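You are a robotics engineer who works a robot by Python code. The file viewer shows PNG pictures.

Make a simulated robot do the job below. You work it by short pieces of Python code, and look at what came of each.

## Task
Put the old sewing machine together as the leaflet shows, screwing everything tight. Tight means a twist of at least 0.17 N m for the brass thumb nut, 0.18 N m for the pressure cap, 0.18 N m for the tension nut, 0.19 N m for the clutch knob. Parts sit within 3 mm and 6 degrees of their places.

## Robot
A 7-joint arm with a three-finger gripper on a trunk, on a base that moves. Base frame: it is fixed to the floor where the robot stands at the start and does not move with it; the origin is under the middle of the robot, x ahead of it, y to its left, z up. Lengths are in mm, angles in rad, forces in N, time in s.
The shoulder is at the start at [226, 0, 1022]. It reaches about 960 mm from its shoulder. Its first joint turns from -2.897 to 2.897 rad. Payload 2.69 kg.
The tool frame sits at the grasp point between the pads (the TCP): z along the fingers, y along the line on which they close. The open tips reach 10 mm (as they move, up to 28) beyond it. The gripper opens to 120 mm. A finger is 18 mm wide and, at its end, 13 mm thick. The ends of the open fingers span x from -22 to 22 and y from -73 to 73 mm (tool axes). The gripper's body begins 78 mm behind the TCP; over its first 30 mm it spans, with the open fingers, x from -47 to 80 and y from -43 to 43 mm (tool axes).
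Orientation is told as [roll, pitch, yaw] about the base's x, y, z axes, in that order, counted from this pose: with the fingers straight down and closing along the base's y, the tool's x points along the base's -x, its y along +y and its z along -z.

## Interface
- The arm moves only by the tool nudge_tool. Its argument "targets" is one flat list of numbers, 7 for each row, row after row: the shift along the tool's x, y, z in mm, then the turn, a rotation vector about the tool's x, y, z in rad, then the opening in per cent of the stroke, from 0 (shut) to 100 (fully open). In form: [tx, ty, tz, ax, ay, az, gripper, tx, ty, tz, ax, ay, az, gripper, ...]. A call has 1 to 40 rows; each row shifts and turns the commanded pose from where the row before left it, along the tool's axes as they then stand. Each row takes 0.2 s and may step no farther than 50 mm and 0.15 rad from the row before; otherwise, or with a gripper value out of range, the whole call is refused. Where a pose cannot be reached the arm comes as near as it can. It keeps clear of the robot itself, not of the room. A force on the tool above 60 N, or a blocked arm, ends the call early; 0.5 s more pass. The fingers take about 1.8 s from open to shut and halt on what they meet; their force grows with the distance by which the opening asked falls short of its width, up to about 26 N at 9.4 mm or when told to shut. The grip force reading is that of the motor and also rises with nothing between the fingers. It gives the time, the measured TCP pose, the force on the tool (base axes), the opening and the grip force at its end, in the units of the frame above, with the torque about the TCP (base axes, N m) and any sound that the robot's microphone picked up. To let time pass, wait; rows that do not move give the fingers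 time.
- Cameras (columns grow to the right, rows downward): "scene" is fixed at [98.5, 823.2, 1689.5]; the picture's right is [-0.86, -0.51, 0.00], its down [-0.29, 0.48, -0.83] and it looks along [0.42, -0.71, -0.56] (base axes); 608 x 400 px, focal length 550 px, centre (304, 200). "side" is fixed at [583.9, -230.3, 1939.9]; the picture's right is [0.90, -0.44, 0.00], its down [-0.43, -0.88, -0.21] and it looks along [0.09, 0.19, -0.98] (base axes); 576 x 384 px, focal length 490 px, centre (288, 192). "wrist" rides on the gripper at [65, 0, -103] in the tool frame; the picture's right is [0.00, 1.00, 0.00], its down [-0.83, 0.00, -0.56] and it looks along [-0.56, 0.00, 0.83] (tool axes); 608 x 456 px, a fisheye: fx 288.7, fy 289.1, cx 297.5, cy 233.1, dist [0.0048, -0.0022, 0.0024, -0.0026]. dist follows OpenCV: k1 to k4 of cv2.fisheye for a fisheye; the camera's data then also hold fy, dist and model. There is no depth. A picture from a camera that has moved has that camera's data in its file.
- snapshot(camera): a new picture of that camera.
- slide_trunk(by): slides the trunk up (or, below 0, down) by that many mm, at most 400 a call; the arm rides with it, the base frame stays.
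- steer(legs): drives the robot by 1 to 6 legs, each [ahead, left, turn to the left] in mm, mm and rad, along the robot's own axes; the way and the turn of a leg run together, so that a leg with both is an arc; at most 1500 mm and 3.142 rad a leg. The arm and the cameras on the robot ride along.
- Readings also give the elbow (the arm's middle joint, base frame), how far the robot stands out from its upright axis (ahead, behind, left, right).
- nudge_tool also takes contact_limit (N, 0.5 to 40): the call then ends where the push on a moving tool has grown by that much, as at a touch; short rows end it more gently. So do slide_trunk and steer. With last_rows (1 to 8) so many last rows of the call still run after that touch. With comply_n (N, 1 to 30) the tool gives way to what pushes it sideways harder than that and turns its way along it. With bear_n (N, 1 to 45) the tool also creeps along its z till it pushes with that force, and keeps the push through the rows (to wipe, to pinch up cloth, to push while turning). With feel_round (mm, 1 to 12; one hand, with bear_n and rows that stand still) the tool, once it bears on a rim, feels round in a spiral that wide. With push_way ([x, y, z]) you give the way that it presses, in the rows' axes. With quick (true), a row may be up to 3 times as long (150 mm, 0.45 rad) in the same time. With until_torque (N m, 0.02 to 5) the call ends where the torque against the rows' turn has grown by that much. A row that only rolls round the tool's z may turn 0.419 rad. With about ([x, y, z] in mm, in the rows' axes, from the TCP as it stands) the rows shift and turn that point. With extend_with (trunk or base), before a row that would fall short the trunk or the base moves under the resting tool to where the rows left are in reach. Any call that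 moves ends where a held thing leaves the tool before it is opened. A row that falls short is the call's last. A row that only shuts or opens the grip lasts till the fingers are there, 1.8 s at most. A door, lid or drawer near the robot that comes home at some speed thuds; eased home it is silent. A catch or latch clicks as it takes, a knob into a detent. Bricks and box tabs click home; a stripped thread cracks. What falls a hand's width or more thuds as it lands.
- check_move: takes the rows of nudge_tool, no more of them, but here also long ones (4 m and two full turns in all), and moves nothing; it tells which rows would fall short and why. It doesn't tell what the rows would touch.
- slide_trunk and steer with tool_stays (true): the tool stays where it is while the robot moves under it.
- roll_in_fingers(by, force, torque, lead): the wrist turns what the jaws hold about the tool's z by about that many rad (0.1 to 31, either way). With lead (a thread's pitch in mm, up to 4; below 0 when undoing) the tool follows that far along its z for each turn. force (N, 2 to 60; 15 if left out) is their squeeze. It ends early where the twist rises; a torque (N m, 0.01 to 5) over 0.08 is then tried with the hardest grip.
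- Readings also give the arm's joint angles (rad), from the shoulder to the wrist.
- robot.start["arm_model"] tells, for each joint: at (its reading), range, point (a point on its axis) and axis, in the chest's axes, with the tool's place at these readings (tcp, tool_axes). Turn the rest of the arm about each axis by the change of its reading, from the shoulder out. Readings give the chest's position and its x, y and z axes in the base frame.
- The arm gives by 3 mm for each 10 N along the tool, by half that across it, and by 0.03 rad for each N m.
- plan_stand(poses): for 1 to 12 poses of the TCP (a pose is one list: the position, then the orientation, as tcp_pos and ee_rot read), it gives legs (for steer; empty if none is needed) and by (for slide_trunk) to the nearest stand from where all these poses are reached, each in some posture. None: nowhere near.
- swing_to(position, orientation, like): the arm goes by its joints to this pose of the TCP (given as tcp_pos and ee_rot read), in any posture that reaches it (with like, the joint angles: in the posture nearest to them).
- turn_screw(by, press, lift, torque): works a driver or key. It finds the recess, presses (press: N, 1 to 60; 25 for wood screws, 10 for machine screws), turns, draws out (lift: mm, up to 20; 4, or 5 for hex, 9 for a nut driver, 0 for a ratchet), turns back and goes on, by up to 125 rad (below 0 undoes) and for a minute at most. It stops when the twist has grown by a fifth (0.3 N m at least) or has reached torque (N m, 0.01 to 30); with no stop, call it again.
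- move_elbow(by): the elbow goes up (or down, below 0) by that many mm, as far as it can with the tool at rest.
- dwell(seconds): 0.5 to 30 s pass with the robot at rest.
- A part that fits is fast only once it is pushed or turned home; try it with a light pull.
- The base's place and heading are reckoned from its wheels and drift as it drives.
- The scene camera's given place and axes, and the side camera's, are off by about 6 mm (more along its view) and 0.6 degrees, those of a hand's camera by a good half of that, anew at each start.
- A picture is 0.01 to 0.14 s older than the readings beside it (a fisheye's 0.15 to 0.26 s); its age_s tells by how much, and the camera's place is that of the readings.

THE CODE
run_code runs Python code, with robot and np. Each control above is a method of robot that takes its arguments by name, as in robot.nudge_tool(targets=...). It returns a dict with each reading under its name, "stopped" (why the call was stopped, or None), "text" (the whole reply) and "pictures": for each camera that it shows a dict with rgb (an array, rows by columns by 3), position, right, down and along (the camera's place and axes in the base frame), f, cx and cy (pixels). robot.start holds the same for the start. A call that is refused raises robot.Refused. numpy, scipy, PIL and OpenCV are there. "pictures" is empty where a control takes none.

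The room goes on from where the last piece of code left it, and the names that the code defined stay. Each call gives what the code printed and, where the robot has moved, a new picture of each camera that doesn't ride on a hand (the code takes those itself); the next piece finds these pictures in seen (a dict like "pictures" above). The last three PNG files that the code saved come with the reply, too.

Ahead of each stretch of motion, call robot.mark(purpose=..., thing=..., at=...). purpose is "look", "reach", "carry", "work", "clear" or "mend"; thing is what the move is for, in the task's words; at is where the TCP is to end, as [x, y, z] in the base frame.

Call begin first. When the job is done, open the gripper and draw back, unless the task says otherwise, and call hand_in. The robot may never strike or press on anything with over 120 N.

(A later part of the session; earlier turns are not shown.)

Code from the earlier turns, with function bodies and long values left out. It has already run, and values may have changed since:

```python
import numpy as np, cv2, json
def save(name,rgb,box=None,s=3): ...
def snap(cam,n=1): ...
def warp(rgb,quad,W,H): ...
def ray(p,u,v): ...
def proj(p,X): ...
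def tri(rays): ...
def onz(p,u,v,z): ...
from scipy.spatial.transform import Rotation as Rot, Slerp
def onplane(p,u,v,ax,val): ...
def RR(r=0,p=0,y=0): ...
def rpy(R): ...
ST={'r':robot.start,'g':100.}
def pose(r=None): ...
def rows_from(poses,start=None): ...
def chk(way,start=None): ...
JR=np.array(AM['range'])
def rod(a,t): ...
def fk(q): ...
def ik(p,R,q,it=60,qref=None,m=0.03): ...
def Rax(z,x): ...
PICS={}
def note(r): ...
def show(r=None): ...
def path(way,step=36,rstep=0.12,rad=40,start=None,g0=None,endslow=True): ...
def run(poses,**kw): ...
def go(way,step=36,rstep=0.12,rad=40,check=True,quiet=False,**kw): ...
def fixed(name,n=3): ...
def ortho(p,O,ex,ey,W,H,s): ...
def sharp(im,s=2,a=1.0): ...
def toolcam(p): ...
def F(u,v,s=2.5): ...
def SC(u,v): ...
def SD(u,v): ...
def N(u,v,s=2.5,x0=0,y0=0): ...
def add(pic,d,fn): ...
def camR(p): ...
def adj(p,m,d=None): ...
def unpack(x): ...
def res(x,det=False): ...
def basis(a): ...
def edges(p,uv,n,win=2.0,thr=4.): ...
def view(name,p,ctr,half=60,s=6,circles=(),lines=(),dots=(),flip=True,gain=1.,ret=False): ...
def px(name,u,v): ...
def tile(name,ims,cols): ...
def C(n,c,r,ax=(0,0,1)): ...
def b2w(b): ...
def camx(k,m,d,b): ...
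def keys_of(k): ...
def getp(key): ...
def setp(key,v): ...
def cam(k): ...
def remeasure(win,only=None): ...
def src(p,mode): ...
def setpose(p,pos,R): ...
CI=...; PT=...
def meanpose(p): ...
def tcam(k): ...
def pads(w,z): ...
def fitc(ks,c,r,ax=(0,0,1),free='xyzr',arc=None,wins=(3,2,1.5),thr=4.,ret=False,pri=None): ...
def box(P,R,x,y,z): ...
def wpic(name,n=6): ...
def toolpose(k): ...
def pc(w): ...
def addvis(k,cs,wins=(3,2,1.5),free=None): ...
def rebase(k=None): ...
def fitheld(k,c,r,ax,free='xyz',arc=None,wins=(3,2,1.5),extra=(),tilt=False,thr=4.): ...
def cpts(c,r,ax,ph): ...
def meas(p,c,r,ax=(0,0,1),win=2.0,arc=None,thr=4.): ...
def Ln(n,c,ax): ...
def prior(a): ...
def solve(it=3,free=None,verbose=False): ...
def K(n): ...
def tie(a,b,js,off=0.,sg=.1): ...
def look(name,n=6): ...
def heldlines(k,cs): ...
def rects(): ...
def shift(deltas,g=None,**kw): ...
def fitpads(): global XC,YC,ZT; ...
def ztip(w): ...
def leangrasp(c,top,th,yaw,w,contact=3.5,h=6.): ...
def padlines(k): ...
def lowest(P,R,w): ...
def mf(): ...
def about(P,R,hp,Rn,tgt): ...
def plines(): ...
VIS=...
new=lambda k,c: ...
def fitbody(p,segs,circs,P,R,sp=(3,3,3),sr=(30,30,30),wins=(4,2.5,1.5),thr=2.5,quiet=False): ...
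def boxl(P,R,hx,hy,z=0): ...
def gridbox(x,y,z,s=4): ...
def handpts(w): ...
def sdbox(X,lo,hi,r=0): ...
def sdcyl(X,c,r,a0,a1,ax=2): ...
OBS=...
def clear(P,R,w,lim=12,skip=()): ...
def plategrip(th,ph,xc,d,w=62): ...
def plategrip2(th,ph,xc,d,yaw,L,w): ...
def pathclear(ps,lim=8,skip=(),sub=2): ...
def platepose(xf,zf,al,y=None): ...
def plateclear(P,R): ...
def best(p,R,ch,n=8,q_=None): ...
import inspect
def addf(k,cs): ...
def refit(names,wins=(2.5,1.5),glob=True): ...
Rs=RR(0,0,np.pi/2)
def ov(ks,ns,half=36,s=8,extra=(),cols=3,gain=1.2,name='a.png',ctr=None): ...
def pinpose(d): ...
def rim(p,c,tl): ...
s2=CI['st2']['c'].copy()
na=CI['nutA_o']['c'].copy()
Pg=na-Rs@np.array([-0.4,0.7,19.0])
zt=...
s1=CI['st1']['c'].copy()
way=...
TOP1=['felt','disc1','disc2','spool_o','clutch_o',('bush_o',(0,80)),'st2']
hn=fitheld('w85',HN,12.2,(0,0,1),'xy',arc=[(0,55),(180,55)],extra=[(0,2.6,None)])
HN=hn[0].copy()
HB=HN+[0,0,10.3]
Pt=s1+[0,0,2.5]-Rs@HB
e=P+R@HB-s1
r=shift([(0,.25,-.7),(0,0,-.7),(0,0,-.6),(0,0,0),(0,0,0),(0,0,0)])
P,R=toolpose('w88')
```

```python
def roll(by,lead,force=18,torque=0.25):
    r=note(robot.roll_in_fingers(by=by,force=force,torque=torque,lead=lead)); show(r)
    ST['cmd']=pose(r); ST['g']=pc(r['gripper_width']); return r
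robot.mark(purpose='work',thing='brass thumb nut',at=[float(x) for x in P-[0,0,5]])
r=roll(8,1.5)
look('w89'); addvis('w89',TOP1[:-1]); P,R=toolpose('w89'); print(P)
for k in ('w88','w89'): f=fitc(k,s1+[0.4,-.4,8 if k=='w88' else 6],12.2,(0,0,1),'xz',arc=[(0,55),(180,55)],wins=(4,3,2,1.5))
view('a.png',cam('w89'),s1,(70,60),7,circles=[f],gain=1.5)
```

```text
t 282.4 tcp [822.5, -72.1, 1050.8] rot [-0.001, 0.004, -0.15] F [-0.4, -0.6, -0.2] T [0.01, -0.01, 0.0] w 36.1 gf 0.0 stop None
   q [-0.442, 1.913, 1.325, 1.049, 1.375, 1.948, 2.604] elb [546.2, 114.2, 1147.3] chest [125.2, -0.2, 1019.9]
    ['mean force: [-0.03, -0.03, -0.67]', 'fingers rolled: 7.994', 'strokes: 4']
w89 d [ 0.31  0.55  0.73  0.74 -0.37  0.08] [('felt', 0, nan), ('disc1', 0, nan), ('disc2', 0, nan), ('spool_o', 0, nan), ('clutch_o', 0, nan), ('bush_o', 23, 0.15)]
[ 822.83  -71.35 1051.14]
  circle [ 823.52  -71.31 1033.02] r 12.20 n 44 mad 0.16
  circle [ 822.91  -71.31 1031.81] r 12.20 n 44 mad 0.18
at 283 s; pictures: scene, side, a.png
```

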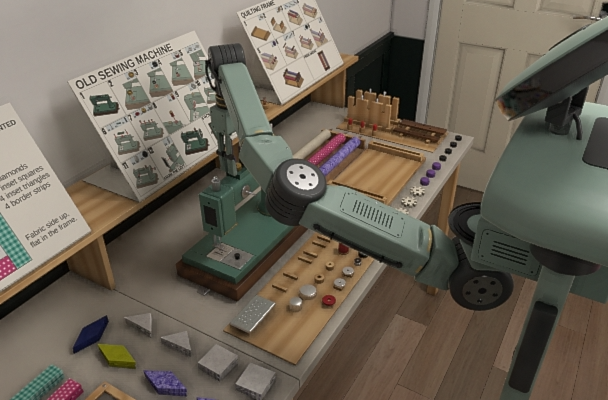

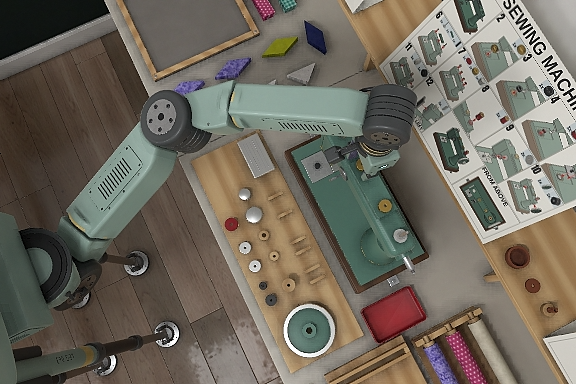

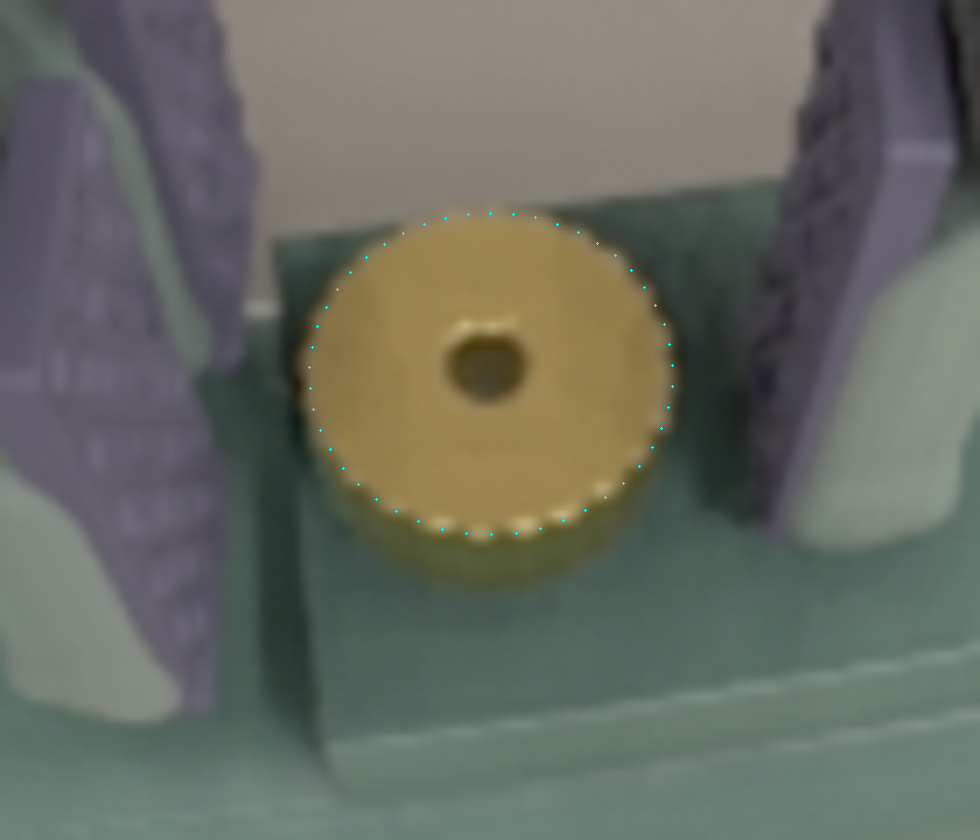

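```python
VIS[:]=[v for v in VIS if v[0]!='w89' or v[1]=='bush_o']
r=roll(24,1.2)
look('w90'); P,R=toolpose('w90'); print(P,rpy(R))
f=fitc('w90',s1+[0,0,4],12.2,(0,0,1),'xy',arc=[(0,55),(180,55)],wins=(4,3,2,1.5))
h=fitheld('w90',[-.4,.4,19],12.2,(0,0,1),'yz',wins=(4,3,2,1.5),arc=[(0,55),(180,55)],extra=[(0,2.6,None)])
view('a.png',cam('w90'),(304,228),(304,228),2,circles=[f],gain=1.3)
```

```text
t 355.4 tcp [824.7, -72.4, 1045.9] rot [-0.001, 0.003, 2.101] F [-0.2, -0.4, 0.5] T [0.03, 0.02, -0.01] w 36.9 gf 0.2 stop the twist at the wrist rose to the torque asked for
   q [-0.461, 1.979, 1.449, 1.061, 1.26, 1.866, 0.37] elb [538.3, 114.0, 1166.8] chest [125.2, -0.2, 1019.9]
    ['mean force: [-0.01, 0.14, 0.28]', 'fingers rolled: 17.296', 'strokes: 8', 'stopped: the twist at the wrist rose to the torque asked for']
[ 824.39  -71.44 1045.74] [-0.   0.   2.1]
  circle [ 823.86  -71.88 1028.55] r 12.20 n 43 mad 0.21
  held [-0.4   0.68 18.04] r 12.20 axis [  0.   0. 100.] n 60 mad 0.29
at 356 s; pictures: scene, side, a.png
```

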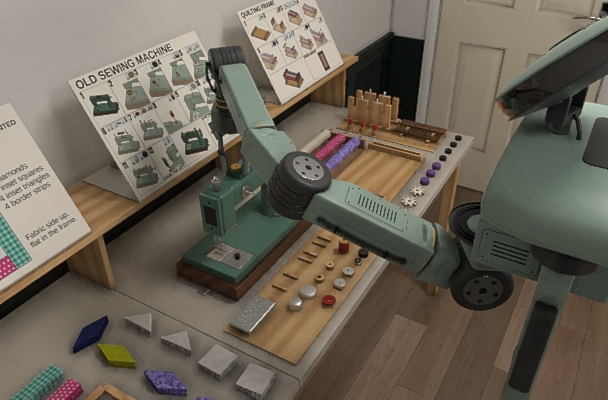

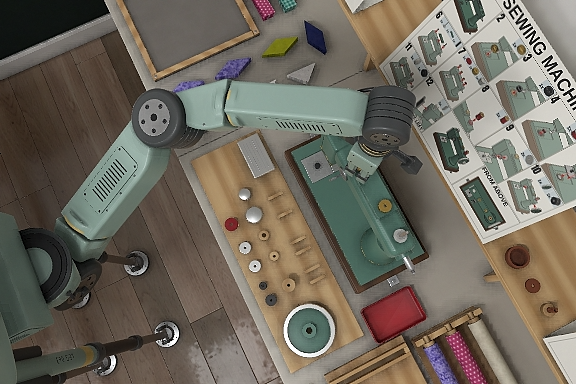

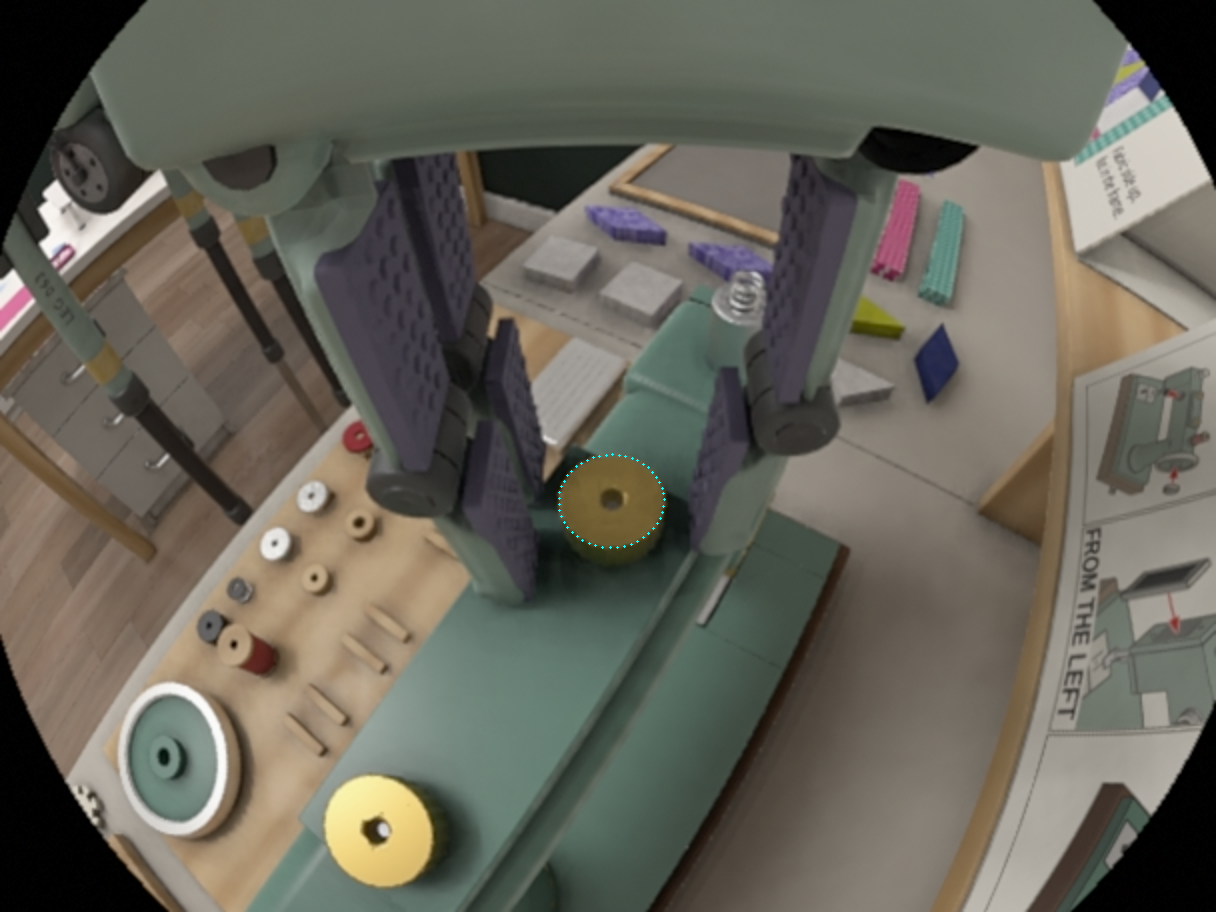

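```python
addvis('w90',['disc1','disc2','spool_o','hub_o','hub_h',('bush_o',(0,50))])
n2=fitc('w90',s2+[0,0,3.6],12.2,(0,0,1),'xy',wins=(4,3,2,1.5))[0]
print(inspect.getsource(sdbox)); 
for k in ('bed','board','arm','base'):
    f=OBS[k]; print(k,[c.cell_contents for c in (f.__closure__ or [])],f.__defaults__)
OBS['nut1']=lambda X:np.maximum(np.hypot(X[:,0]-823.3,X[:,1]+71)-12.5,X[:,2]-1029)
print('bed z',CI['Lrecf']['c'],CI['Lback']['c'],PT['bedc'])
Rq=RR(0,0,np.pi); HP=np.array([-7.0,0.2,19.0])
Pg=n2-Rq@HP; print(Pg,clear(Pg,Rq,36,10,skip=('nut2',)))
def Rlean(th,phi=0,yaw=np.pi): return RR(0,th,yaw)@Rot.from_rotvec([0,0,phi]).as_matrix()
HM=HP+[0,0,5.15]; BZ=CI['Lrecf']['c'][2]
for phi in (.28,-.28):
    R1=Rlean(np.radians(80),phi); c1=np.array([752,-120,BZ+13.0]); P1=c1-R1@HM
    low={k:round(float((P1+A@R1.T)[:,2].min()-BZ),1) for k,A in handpts(24.6).items() if 'tip' in k}
    print(phi,R1[:,2],R1[:,0],P1,low,clear(P1,R1,24.6,15))
    bb=best(P1,R1,np.array(ST['r']['chest position']),q_=[-1.2,1.5,1.5,2.2,2,1,-1]); print(bb)
```

```text
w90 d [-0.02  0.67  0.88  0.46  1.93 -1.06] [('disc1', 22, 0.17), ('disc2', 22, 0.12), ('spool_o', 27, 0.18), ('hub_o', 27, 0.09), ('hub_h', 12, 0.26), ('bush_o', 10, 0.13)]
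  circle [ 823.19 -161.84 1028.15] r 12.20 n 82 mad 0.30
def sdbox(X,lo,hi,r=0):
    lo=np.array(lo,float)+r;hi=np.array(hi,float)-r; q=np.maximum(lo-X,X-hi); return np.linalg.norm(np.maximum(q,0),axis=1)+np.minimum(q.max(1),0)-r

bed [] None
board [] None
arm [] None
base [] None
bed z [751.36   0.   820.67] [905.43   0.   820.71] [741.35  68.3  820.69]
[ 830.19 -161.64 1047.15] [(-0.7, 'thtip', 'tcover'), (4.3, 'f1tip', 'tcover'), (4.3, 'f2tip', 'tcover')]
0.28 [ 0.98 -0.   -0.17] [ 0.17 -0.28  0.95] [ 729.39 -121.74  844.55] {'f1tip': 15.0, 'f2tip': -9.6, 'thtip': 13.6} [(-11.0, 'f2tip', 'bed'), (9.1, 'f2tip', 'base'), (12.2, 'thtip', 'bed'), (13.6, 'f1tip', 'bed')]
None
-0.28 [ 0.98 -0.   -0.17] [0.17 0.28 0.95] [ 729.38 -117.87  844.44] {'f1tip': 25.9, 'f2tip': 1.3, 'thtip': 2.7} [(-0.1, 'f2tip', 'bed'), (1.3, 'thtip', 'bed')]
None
at 356 s; pictures: none, as the robot has not moved
```

```python
ch=np.array(ST['r']['chest position']); qn=np.array(ST['r']['joint angles'])
def track(ps,q,ch):
    out=[]
    for p,R,g in ps:
        q,e=ik(p-ch,R,q,40); out.append((e,np.min(np.minimum(q-JR[:,0],JR[:,1]-q)),q.copy()))
    return out
for dy in (0,-.25,-.5,-.75):
  for yy in (-120,-90):
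    R1=Rlean(np.radians(80),-.28,np.pi+dy); c1=np.array([752,yy,BZ+13.0]); P1=c1-R1@HM
    way=[(Pg+[0,0,18],Rq,20),(np.array([735,-135,1062.]),Rlean(.25,0,np.pi+dy*.3),20),(P1+[-30,10,70],Rlean(1.15,-.2,np.pi+dy),20),(P1,R1,20)]
    ps=path(way,start=(Pg,Rq),g0=20); t=track(ps,qn+[0,0,0,0,0,0,-1],ch)
    print(dy,yy,'maxerr',round(max(a[0] for a in t),4),'margin',round(min(a[1] for a in t),2),t[-1][2],clear(P1,R1,24.6,25,skip=('bed',)))
```

```text
0 -120 maxerr 0.067 margin 0.03 [-0.24  2.13  2.44  2.38  2.83  1.66 -2.89] [(20.0, 'f2tip', 'base'), (21.4, 'thtip', 'base')]
0 -90 maxerr 0.1144 margin 0.03 [-0.3   2.13  2.42  2.4   2.83  1.66 -2.87] [(20.0, 'f2tip', 'base'), (21.4, 'thtip', 'base')]
-0.25 -120 maxerr 0.1947 margin 0.03 [-1.58 -1.12  1.23  2.43  2.83  1.19  1.08] [(20.0, 'f2tip', 'base'), (21.4, 'thtip', 'base')]
-0.25 -90 maxerr 0.1273 margin 0.03 [-1.4  -0.5   1.28  2.44  2.83  1.09  0.43] [(20.0, 'f2tip', 'base'), (21.4, 'thtip', 'base')]
-0.5 -120 maxerr 0.0001 margin 0.03 [-1.46  0.75  1.78  2.38  2.83  0.7  -0.75] [(20.0, 'f2tip', 'base'), (21.4, 'thtip', 'base')]
-0.5 -90 maxerr 0.0001 margin 0.03 [-1.51  0.9   1.81  2.37  2.83  0.6  -0.87] [(20.0, 'f2tip', 'base'), (21.4, 'thtip', 'base')]
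-0.75 -120 maxerr 0.0001 margin 0.11 [-1.42  1.04  1.76  2.26  2.32  0.38 -0.5 ] [(20.0, 'f2tip', 'base'), (21.4, 'thtip', 'base')]
-0.75 -90 maxerr 0.0001 margin 0.11 [-1.49  1.05  1.75  2.24  2.08  0.36 -0.27] [(20.0, 'f2tip', 'base'), (21.4, 'thtip', 'base')]
at 356 s; pictures: none, as the robot has not moved
```

```python
DY=-0.68; Rq=RR(0,0,np.pi+DY); Pg=n2-Rq@HP+[0,0,.3]; print(Pg,clear(Pg,Rq,36,10,skip=('nut2',)))
rebase('w90'); P,R=ST['cmd']
way=[(P+[0,0,20],R,pc(36)),(Pg+[0,22,20],Rq,pc(36)),(Pg+[0,0,14],Rq,pc(36))]
print(pathclear(path(way,rad=14,step=26),5))
robot.mark(purpose='mend',thing='brass thumb nut',at=[float(x) for x in Pg])
r=go(way,rad=14,step=26)
look('w91'); C('nutD',n2,12.2); addf('w90',['nutD']); remeasure(1.5,lambda k,c:c=='nutD')
addvis('w91',['nutD','pin2'])
P,R=toolpose('w91'); print(P-Pg,rpy(R)*1000)
view('a.png',cam('w91'),(304,228),(304,228),2,circles=[(CI[n]['c'],CI[n]['r']) for n in ('nutD','pin2','hub_o','spool_o')],gain=1.3)
```

```text
[ 828.75 -166.09 1047.45] [(-0.4, 'thtip', 'tcover'), (1.0, 'f2tip', 'tcover'), (6.7, 'f1tip', 'pin'), (6.7, 'f1tip', 'tcover'), (8.0, 'f1tip', 'boss'), (9.6, 'f1knuckle', 'pin')]
[]
t 357.6 tcp [830.1, -166.0, 1060.4] rot [0.0, -0.002, 2.465] F [0.1, -0.4, -0.2] T [0.01, 0.01, -0.01] w 36.9 gf 0.1 stop None
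   q [-0.201, 2.009, 1.525, 0.853, 1.258, 1.887, -0.037] elb [551.0, 29.4, 1174.2] chest [125.2, -0.3, 1019.9]
    ["joints allow a turn about the tool's z of: [2.967, -2.967]"]
   err [ 1.35  0.09 -1.05] [1.25 1.56 3.41]
w91 d [-0.46  0.02 -1.44 -0.91  0.3  -3.3 ] [('nutD', 65, 0.19), ('pin2', 67, 0.13)]
[ 0.62  0.87 11.83] [   2.08   -0.28 2461.18]
at 358 s; pictures: scene, side, a.png
```

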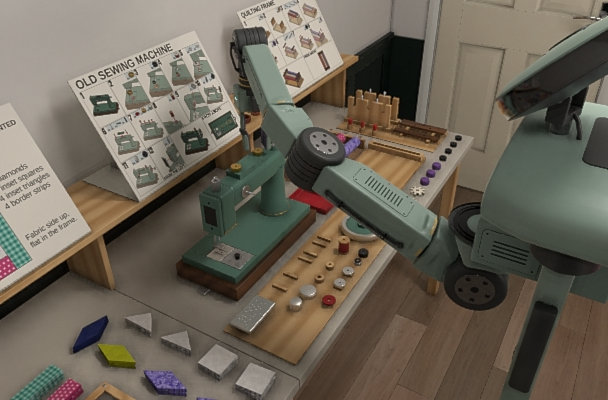

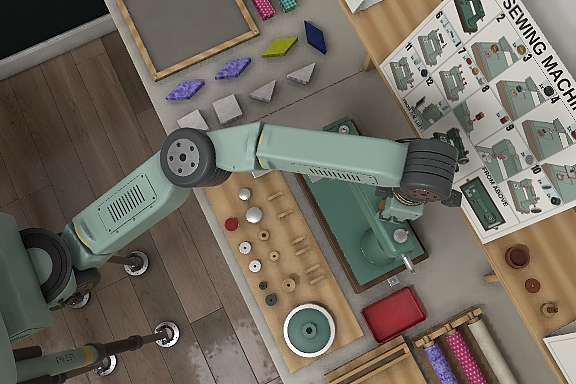

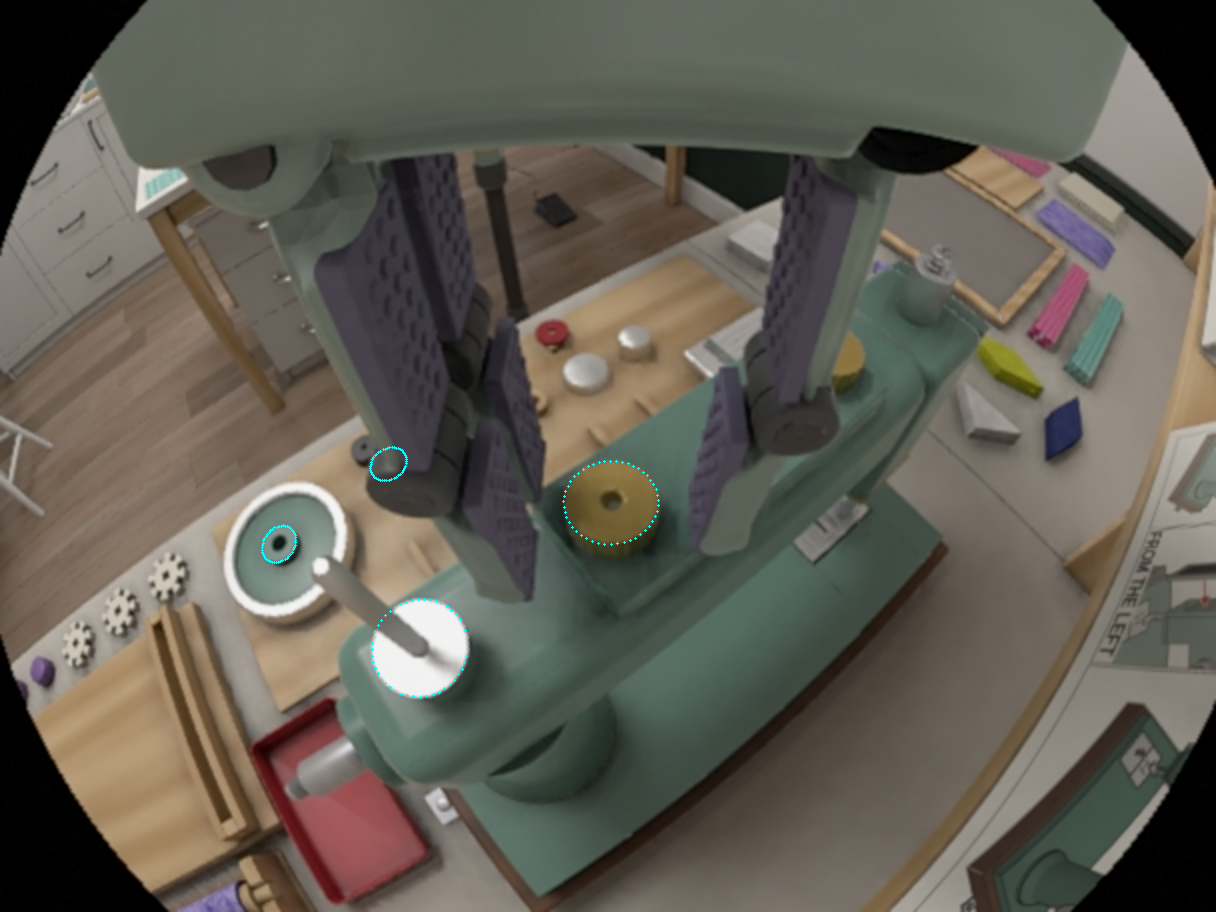

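```python
addvis('w91',['hub_o','hub_h','felt','clutch_o',('bush_o',(0,60))])
solve(3,lambda a:a in (('c','nutD'),('d','w91'),('d','w90'))); n2=CI['nutD']['c'].copy(); print(n2,CI['nutD']['r'])
n2[2]=1028.3; Pg=n2-Rq@HP
rebase('w91'); P,R=ST['cmd']; print(P-Pg)
r=go([(Pg+[0,0,4],Rq,pc(34)),(Pg,Rq,pc(31))],step=8,contact_limit=3)
look('w92'); addvis('w92',['nutD','pin2','hub_o','hub_h','felt','clutch_o'])
P,R=toolpose('w92'); print(P-Pg,R.T@(CI['nutD']['c']-P))
```

```text
w91 d [-0.14  0.03 -0.37  0.95 -0.18  0.48] [('nutD', 64, 0.71), ('pin2', 68, 0.3), ('hub_o', 26, 0.18), ('hub_h', 12, 0.24), ('felt', 21, 0.2), ('clutch_o', 28, 0.17), ('bush_o', 9, 0.29)]
[ 823.5  -161.74 1029.96] 11.958540603113585
[ 0.44  0.92 13.25]
t 359.1 tcp [829.2, -166.2, 1047.6] rot [0.001, -0.001, 2.463] F [-0.1, 0.0, 0.0] T [-0.01, -0.01, 0.0] w 30.9 gf 0.1 stop None
   q [-0.222, 1.993, 1.525, 0.902, 1.257, 1.862, -0.059] elb [550.7, 35.7, 1169.7] chest [125.2, -0.2, 1019.9]
    ["joints allow a turn about the tool's z of: [2.967, -2.967]"]
   err [ 0.13 -0.21  0.3 ] [-0.15  1.41  1.41]
w92 d [-0.29 -0.23 -0.97 -0.34 -0.23  0.81] [('nutD', 68, 0.17), ('pin2', 72, 0.15), ('hub_o', 22, 0.15), ('hub_h', 12, 0.13), ('felt', 21, 0.2), ('clutch_o', 28, 0.13)]
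[-0.65 -0.36 -0.44] [-6.71 -0.51 16.9 ]
at 360 s; pictures: scene, side
```

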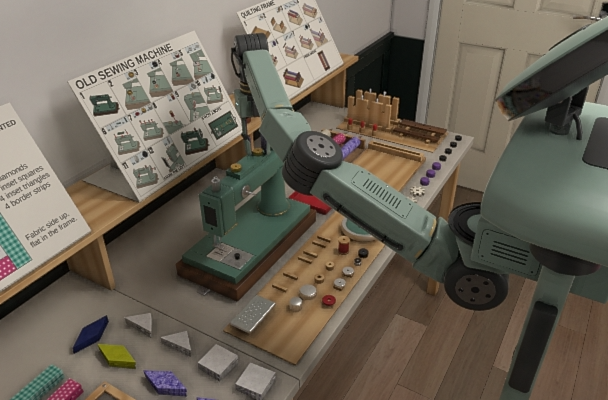

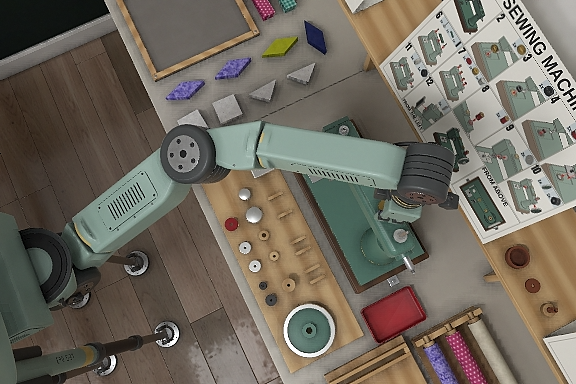

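```python
rebase('w92')
r=shift([(0,0,0,pc(16))])
look('w93'); print(mf()); addvis('w93',['pin2','hub_o','hub_h','felt','clutch_o'])
hn=fitheld('w93',[-7.3,.2,18.4],12.2,(0,0,1),'xy',arc=[(0,55),(180,55)],extra=[(0,2.6,None)])
view('a.png',tcam('w93'),hn[0],(60,60),7,circles=hn[2],gain=1.5)
HM=hn[0]+[0,0,5.15]; rebase('w93'); P,R=ST['cmd']; g=ST['g']
R1=Rlean(np.radians(80),-.28,np.pi+DY); c1=np.array([755,-125,BZ+13.0]); P1=c1-R1@HM
way=[(P+[0,0,20],R,g),(np.array([740,-140,1060.]),Rlean(.25,0,np.pi+DY),g),(P1+[-22,14,75],Rlean(1.15,-.2,np.pi+DY),g),(P1+[0,0,9],R1,g)]
ps=path(way,step=26,rad=25,rstep=.1); print(len(ps),pathclear(ps,12,skip=('nut2',))); print(robot.check_move(targets=rows_from(ps))['text'])
R2=Rlean(np.radians(26),0,np.pi+DY); c2=c1-[0,0,.6]; P2=c2-R2@np.array([-7,.2,22.5]); print(clear(P2,R2,36,14))
R3=Rlean(np.radians(62),0,np.pi-1.2); c3=np.array([657,-94,766.3+18.2]); P3=c3-R3@np.array([-7,.2,22.5]); print(clear(P3,R3,34,14))
ps2=ps+path([(P2,R2,30),(P2+[-25,5,25],R2,20),(P3+[0,0,50],Rlean(.9,0,np.pi-1.15),20),(P3,R3,20)],start=ps[-1][:2],step=50,rstep=.15)
print(len(ps2),robot.check_move(targets=rows_from(ps2[1::2]))['text'])
```

```text
t 360.4 tcp [829.5, -166.0, 1047.8] rot [0.0, -0.001, 2.464] F [0.7, 0.6, 0.0] T [0.01, -0.02, 0.01] w 23.9 gf 19.2 stop None
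   q [-0.222, 1.993, 1.525, 0.902, 1.258, 1.862, -0.059] elb [550.7, 35.7, 1169.7] chest [125.3, -0.1, 1019.9]
    ['mean force: [0.63, 0.5, -0.05]', "joints allow a turn about the tool's z of: [2.967, -2.967]"]
[ 0.77  0.63 -0.05]
w93 d [-0.4  -0.37 -1.17 -0.32 -0.08  0.28] [('pin2', 73, 0.1), ('hub_o', 21, 0.16), ('hub_h', 12, 0.11), ('felt', 15, 0.15), ('clutch_o', 28, 0.14)]
  held [-7.71  0.07 18.4 ] r 12.20 axis [  0.   0. 100.] n 54 mad 0.18
18 [(0, (4.6, 'thtip', 'stud2')), (0, (7.7, 'thtip', 'stud2')), (1, (9.2, 'thtip', 'stud2')), (1, (11.0, 'thtip', 'stud2')), (2, (11.2, 'thtip', 'stud2')), (17, (8.4, 'f2tip', 'bed'))]
every row is in reach
[(4.1, 'thtip', 'bed'), (4.3, 'f2tip', 'bed'), (6.6, 'body', 'tstud'), (8.0, 'cam', 'arm'), (9.8, 'f1tip', 'bed')]
[(0.2, 'f2tip', 'board'), (11.7, 'thtip', 'board')]
33 every row is in reach
at 361 s; pictures: scene, side, a.png
```

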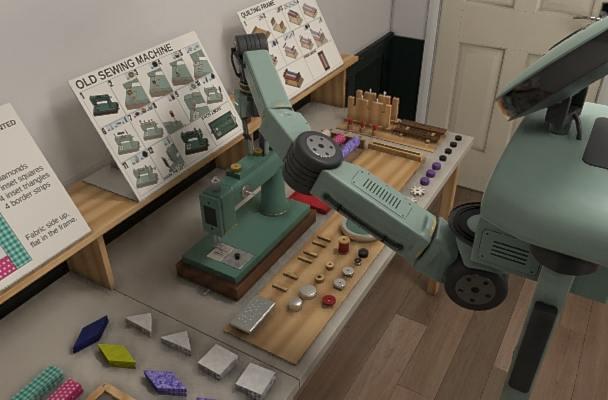

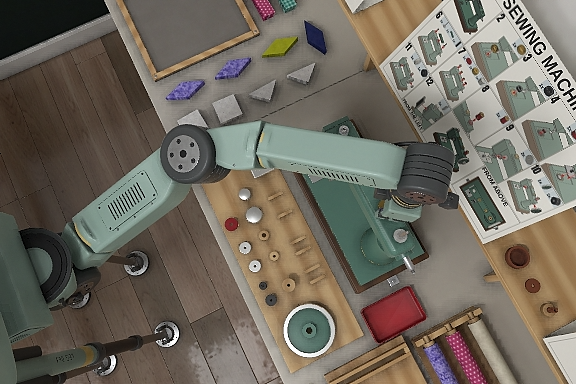

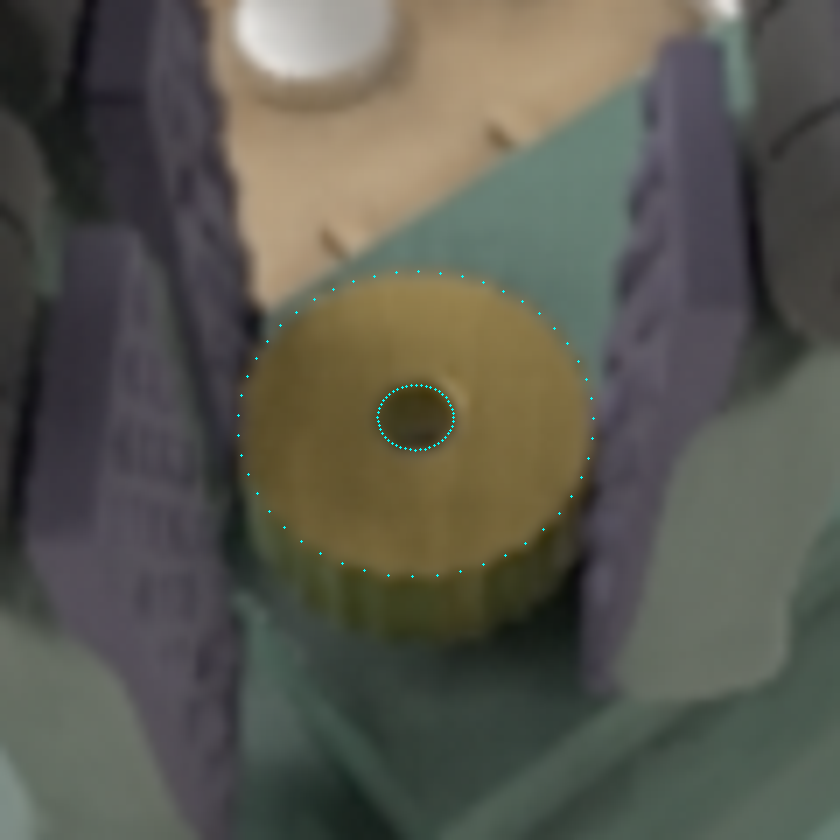

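```python
OBS.pop('nut2',None)
c1=np.array([755,-135,BZ+13.0]); P1=c1-R1@HM
way=[(P+[0,0,20],R,g),(np.array([740,-145,1060.]),Rlean(.25,0,np.pi+DY),g),(P1+[-22,14,75],Rlean(1.15,-.2,np.pi+DY),g),(P1+[0,0,9],R1,g)]
robot.mark(purpose='mend',thing='brass thumb nut',at=[float(x) for x in P1])
r=shift([(0,0,4),(0,0,6)])
r=go(way,step=26,rad=20,rstep=.1)
look('w94'); print(mf()); P,R=toolpose('w94'); print(P+R@HM-c1,Rot.from_matrix(R@R1.T).as_rotvec()*1000)
view('a.png',cam('w94'),(304,228),(304,228),2,circles=heldlines('w94',hn[2]),lines=[[(741.3,-280.7,BZ),(741.3,0,BZ)],[(741.3,-280.7,BZ),(905.4,-280.7,BZ)]],gain=1.3)
```

```text
t 361.8 tcp [828.8, -168.0, 1058.0] rot [0.001, -0.001, 2.464] F [-0.1, -0.2, -1.1] T [0.03, -0.02, -0.01] w 23.9 gf 18.9 stop None
   q [-0.202, 2.007, 1.524, 0.864, 1.257, 1.881, -0.044] elb [554.7, 31.9, 1172.5] chest [125.3, -0.2, 1019.9]
    ["joints allow a turn about the tool's z of: [2.967, -2.967]"]
t 365.7 tcp [740.3, -122.3, 854.1] rot [0.991, 1.24, -2.809] F [0.4, -0.3, -0.2] T [0.06, -0.01, -0.01] w 23.9 gf 18.7 stop None
   q [-1.372, 0.946, 1.716, 2.304, 2.548, 0.529, -0.674] elb [318.3, 277.2, 806.3] chest [125.9, 1.1, 1019.6]
    ["joints allow a turn about the tool's z of: [4.014, -3.142]"]
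   err [ 0.95 -2.79  0.06] [ 2.93  3.24 -3.7 ]
[-0.12  0.02 -0.43]
[ 0.71 -1.9   9.02] [ 4.38  2.67 -3.42]
at 366 s; pictures: scene, side, a.png
```

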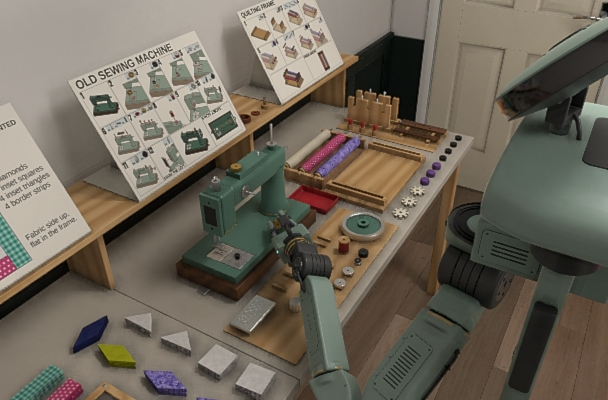

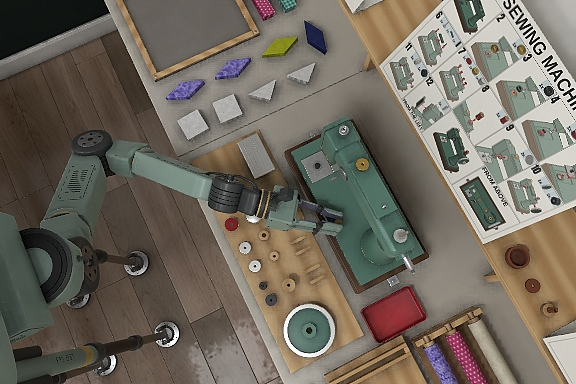

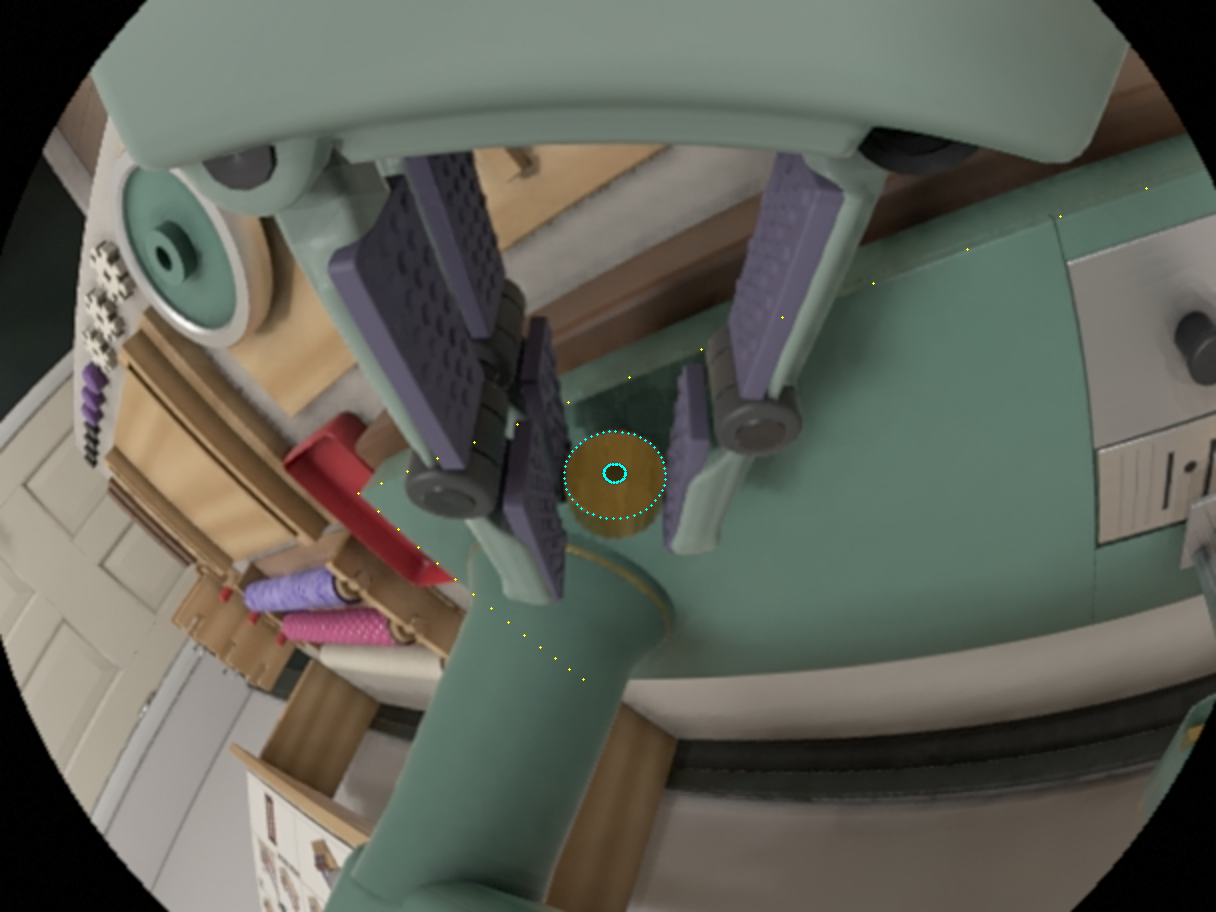

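```python
addvis('w94',['hub_o','hub_h',('Lrecr',(756,845))]); rebase('w94'); P,R=ST['cmd']; print(P+R@HM-c1)
r=shift([(0,0,-3),(0,0,-3),(0,0,-1.5),(0,0,-1),(0,0,-1),(0,0,-.8),(0,0,-.7),(0,0,-.7)],contact_limit=2.2)
look('w95'); print(mf()); addvis('w95',['hub_o','hub_h',('Lrecr',(756,845))]); P,R=toolpose('w95'); print(P+R@HM-c1)
h=fitheld('w95',hn[0],12.2,(0,0,1),'xy',arc=[(0,55),(180,55)],extra=[(0,2.6,None)])
view('a.png',tcam('w95'),hn[0],(80,70),6,circles=hn[2],gain=1.5)
```

```text
w94 d [ 0.11 -0.67 -0.3  -0.27  0.26 -1.58] [('hub_o', 35, 0.14), ('hub_h', 15, 0.22), ('Lrecr', 38, 0.2)]
[ 0.66 -2.7   8.72]
t 368.4 tcp [740.3, -119.1, 846.0] rot [1.017, 1.243, -2.786] F [-0.4, -0.8, 1.5] T [-0.01, -0.02, -0.03] w 23.9 gf 18.5 stop stopped in row 8: the force on the tool changed by as much as was asked; the commanded pose now lies on the row's line, as far along as the tool got
   q [-1.389, 0.932, 1.742, 2.292, 2.553, 0.499, -0.654] elb [313.0, 272.2, 801.7] chest [125.9, 1.1, 1019.5]
    ["joints allow a turn about the tool's z of: [4.014, -3.142]", "stopped in row 8: the force on the tool changed by as much as was asked; the commanded pose now lies on the row's line, as far along as the tool got"]
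[ 0.01 -0.17  0.39]
w95 d [ 0.61 -1.27 -0.71  0.1  -0.5  -0.03] [('hub_o', 35, 0.14), ('hub_h', 15, 0.18), ('Lrecr', 38, 0.21)]
[ 1.18 -0.9  -0.11]
  held [-7.73  0.13 18.4 ] r 12.20 axis [  0.   0. 100.] n 56 mad 0.28
at 369 s; pictures: scene, side, a.png
```

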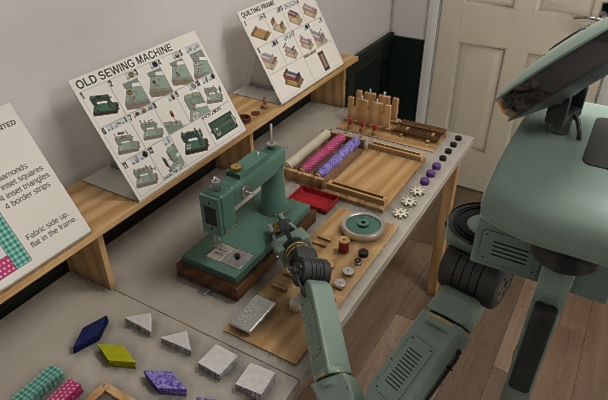

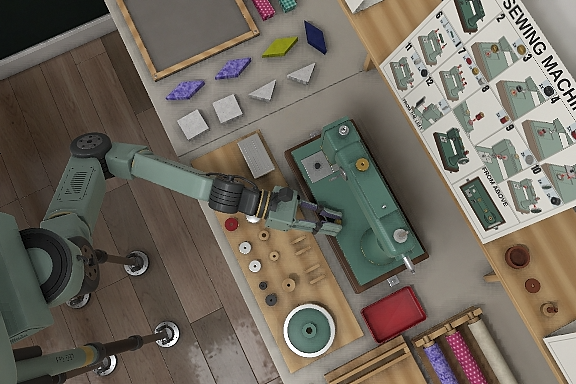

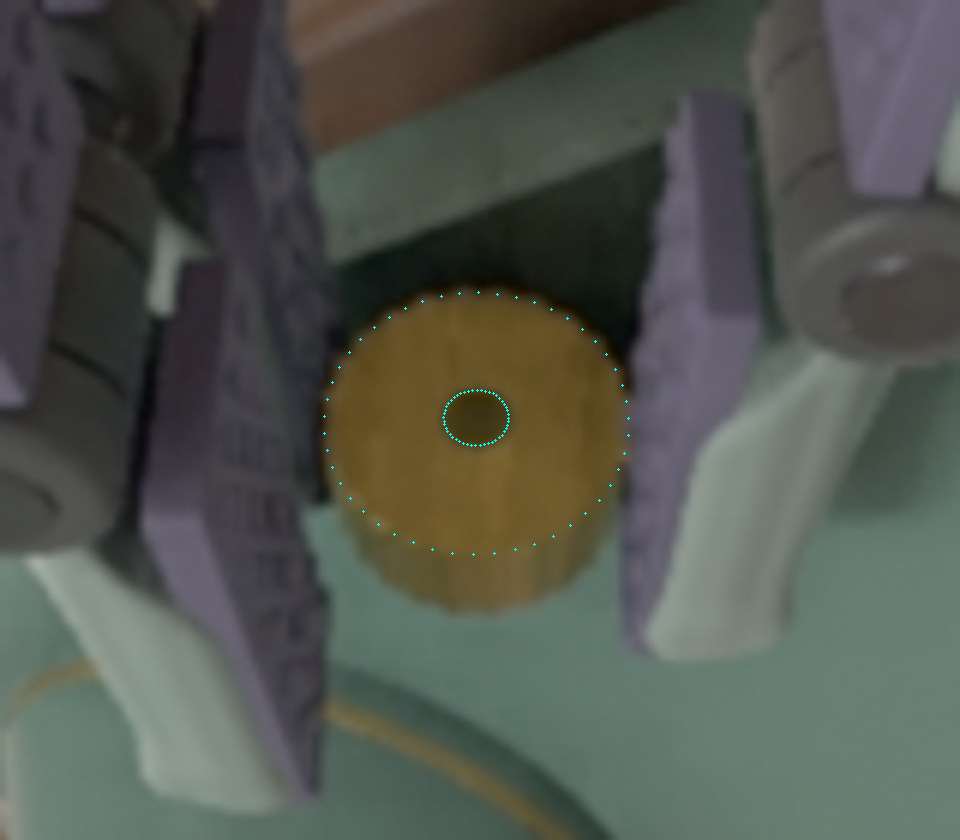

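```python
rebase('w95')
r=shift([(0,0,0,pc(31))])
look('w96'); addvis('w96',['hub_o','hub_h',('Lrecr',(756,845))]); P,R=toolpose('w96')
a=np.array([np.cos(DY),np.sin(DY),0]); cn=P+R@HM; cn[2]=BZ+12.3; cn-=2.1*a
f=fitc('w96',cn-5.15*a,12.2,a,'xy',wins=(5,3,2,1.5)); cn=f[0]+5.15*a; print(cn)
cs=[(f[0],12.2,a),(f[0],2.6,a),(f[0]+10.3*a,12.2,a)]
view('a.png',cam('w96'),cn,(80,70),6,circles=cs,gain=1.5)
```

```text
t 369.5 tcp [740.3, -119.1, 845.9] rot [1.017, 1.243, -2.786] F [0.2, 0.5, 0.3] T [0.01, -0.02, -0.05] w 31.4 gf 0.1 stop None
   q [-1.389, 0.932, 1.742, 2.292, 2.553, 0.501, -0.654] elb [313.0, 272.2, 801.7] chest [125.9, 1.1, 1019.5]
    ['mean force: [0.22, -0.11, 0.16]', "joints allow a turn about the tool's z of: [4.014, -3.142]"]
w96 d [ 0.59 -1.29 -0.71  0.09 -0.54  0.05] [('hub_o', 35, 0.18), ('hub_h', 15, 0.23), ('Lrecr', 39, 0.21)]
  circle [ 750.61 -130.69  832.97] r 12.20 n 64 mad 0.33
[ 754.62 -133.93  832.97]
at 370 s; pictures: scene, side, a.png
```

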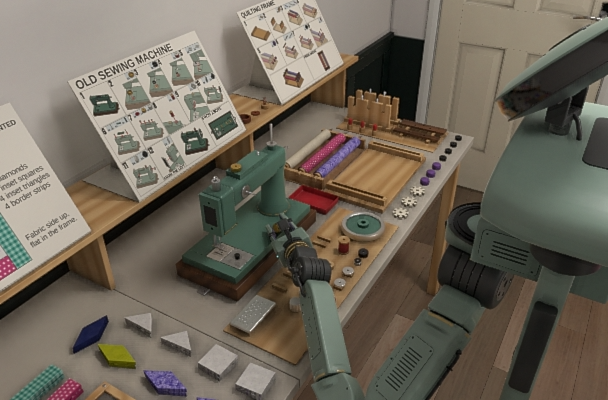

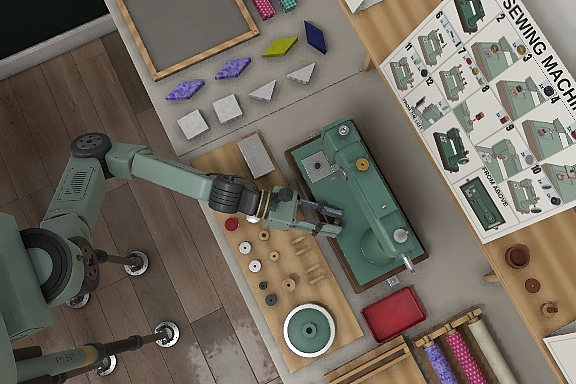

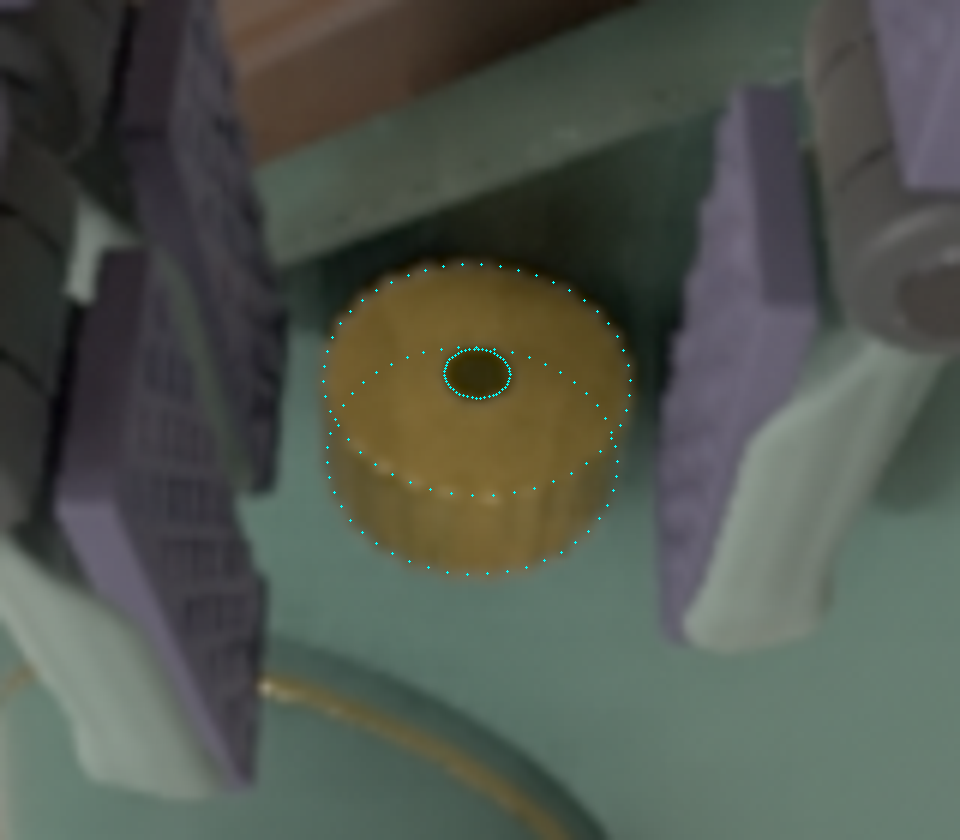

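```python
C('nutE',cn-5.15*a,12.2,a); addf('w96',['nutE']); remeasure(1.5,lambda k,c:c=='nutE')
rebase('w96'); P,R=ST['cmd']; H0=R.T@(cn-P); H2=np.array([-7,.2,22.5]); print(H0)
ps=[]
ts=[.02,.09,.2,.32,.44,.56,.68,.8,.9,.97,1.]
for i,t in enumerate(ts):
    Rt=Rlean(np.radians(80-54*t),-.28*(1-t),np.pi+DY); up=min(10,5+3*i) if t<.85 else 7
    ps.append((cn+[0,0,up]-Rt@(H0+(H2-H0)*t),Rt,pc(min(41,35+3*i))))
print(pathclear(ps,6)); print(robot.check_move(targets=rows_from(ps))['text'])
r=run(ps); show(r)
look('w97'); addvis('w97',['nutE','hub_o','hub_h'],wins=(5,3,2,1.5)); P,R=toolpose('w97'); print(R.T@(cn-P),rpy(R))
view('a.png',cam('w97'),(304,228),(304,228),2,circles=cs+[(CI[n]['c'],CI[n]['r']) for n in ('hub_o','spool_o','felt','disc1','disc2','cap_o','knob2')],gain=1.3)
```

```text
[-8.52 -0.73 21.23]
[(0, (2.8, 'thtip', 'bed')), (0, (5.3, 'thtip', 'bed'))]
every row is in reach
t 372.5 tcp [752.2, -132.1, 863.9] rot [-0.005, 0.457, 2.464] F [-0.1, 0.1, 0.6] T [0.0, 0.0, -0.01] w 40.8 gf 0.1 stop None
   q [-0.84, 1.604, 1.449, 1.986, 1.705, 1.267, -0.497] elb [490.7, 245.8, 1036.0] chest [125.2, -0.0, 1020.6]
    ["joints allow a turn about the tool's z of: [3.491, -2.793]"]
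w97 d [-0.1   0.16  0.01  0.55  0.24 -2.19] [('nutE', 30, 0.24), ('hub_o', 39, 0.1), ('hub_h', 17, 0.14)]
[-10.16   0.26  29.38] [-0.    0.45  2.46]
at 373 s; pictures: scene, side, a.png
```

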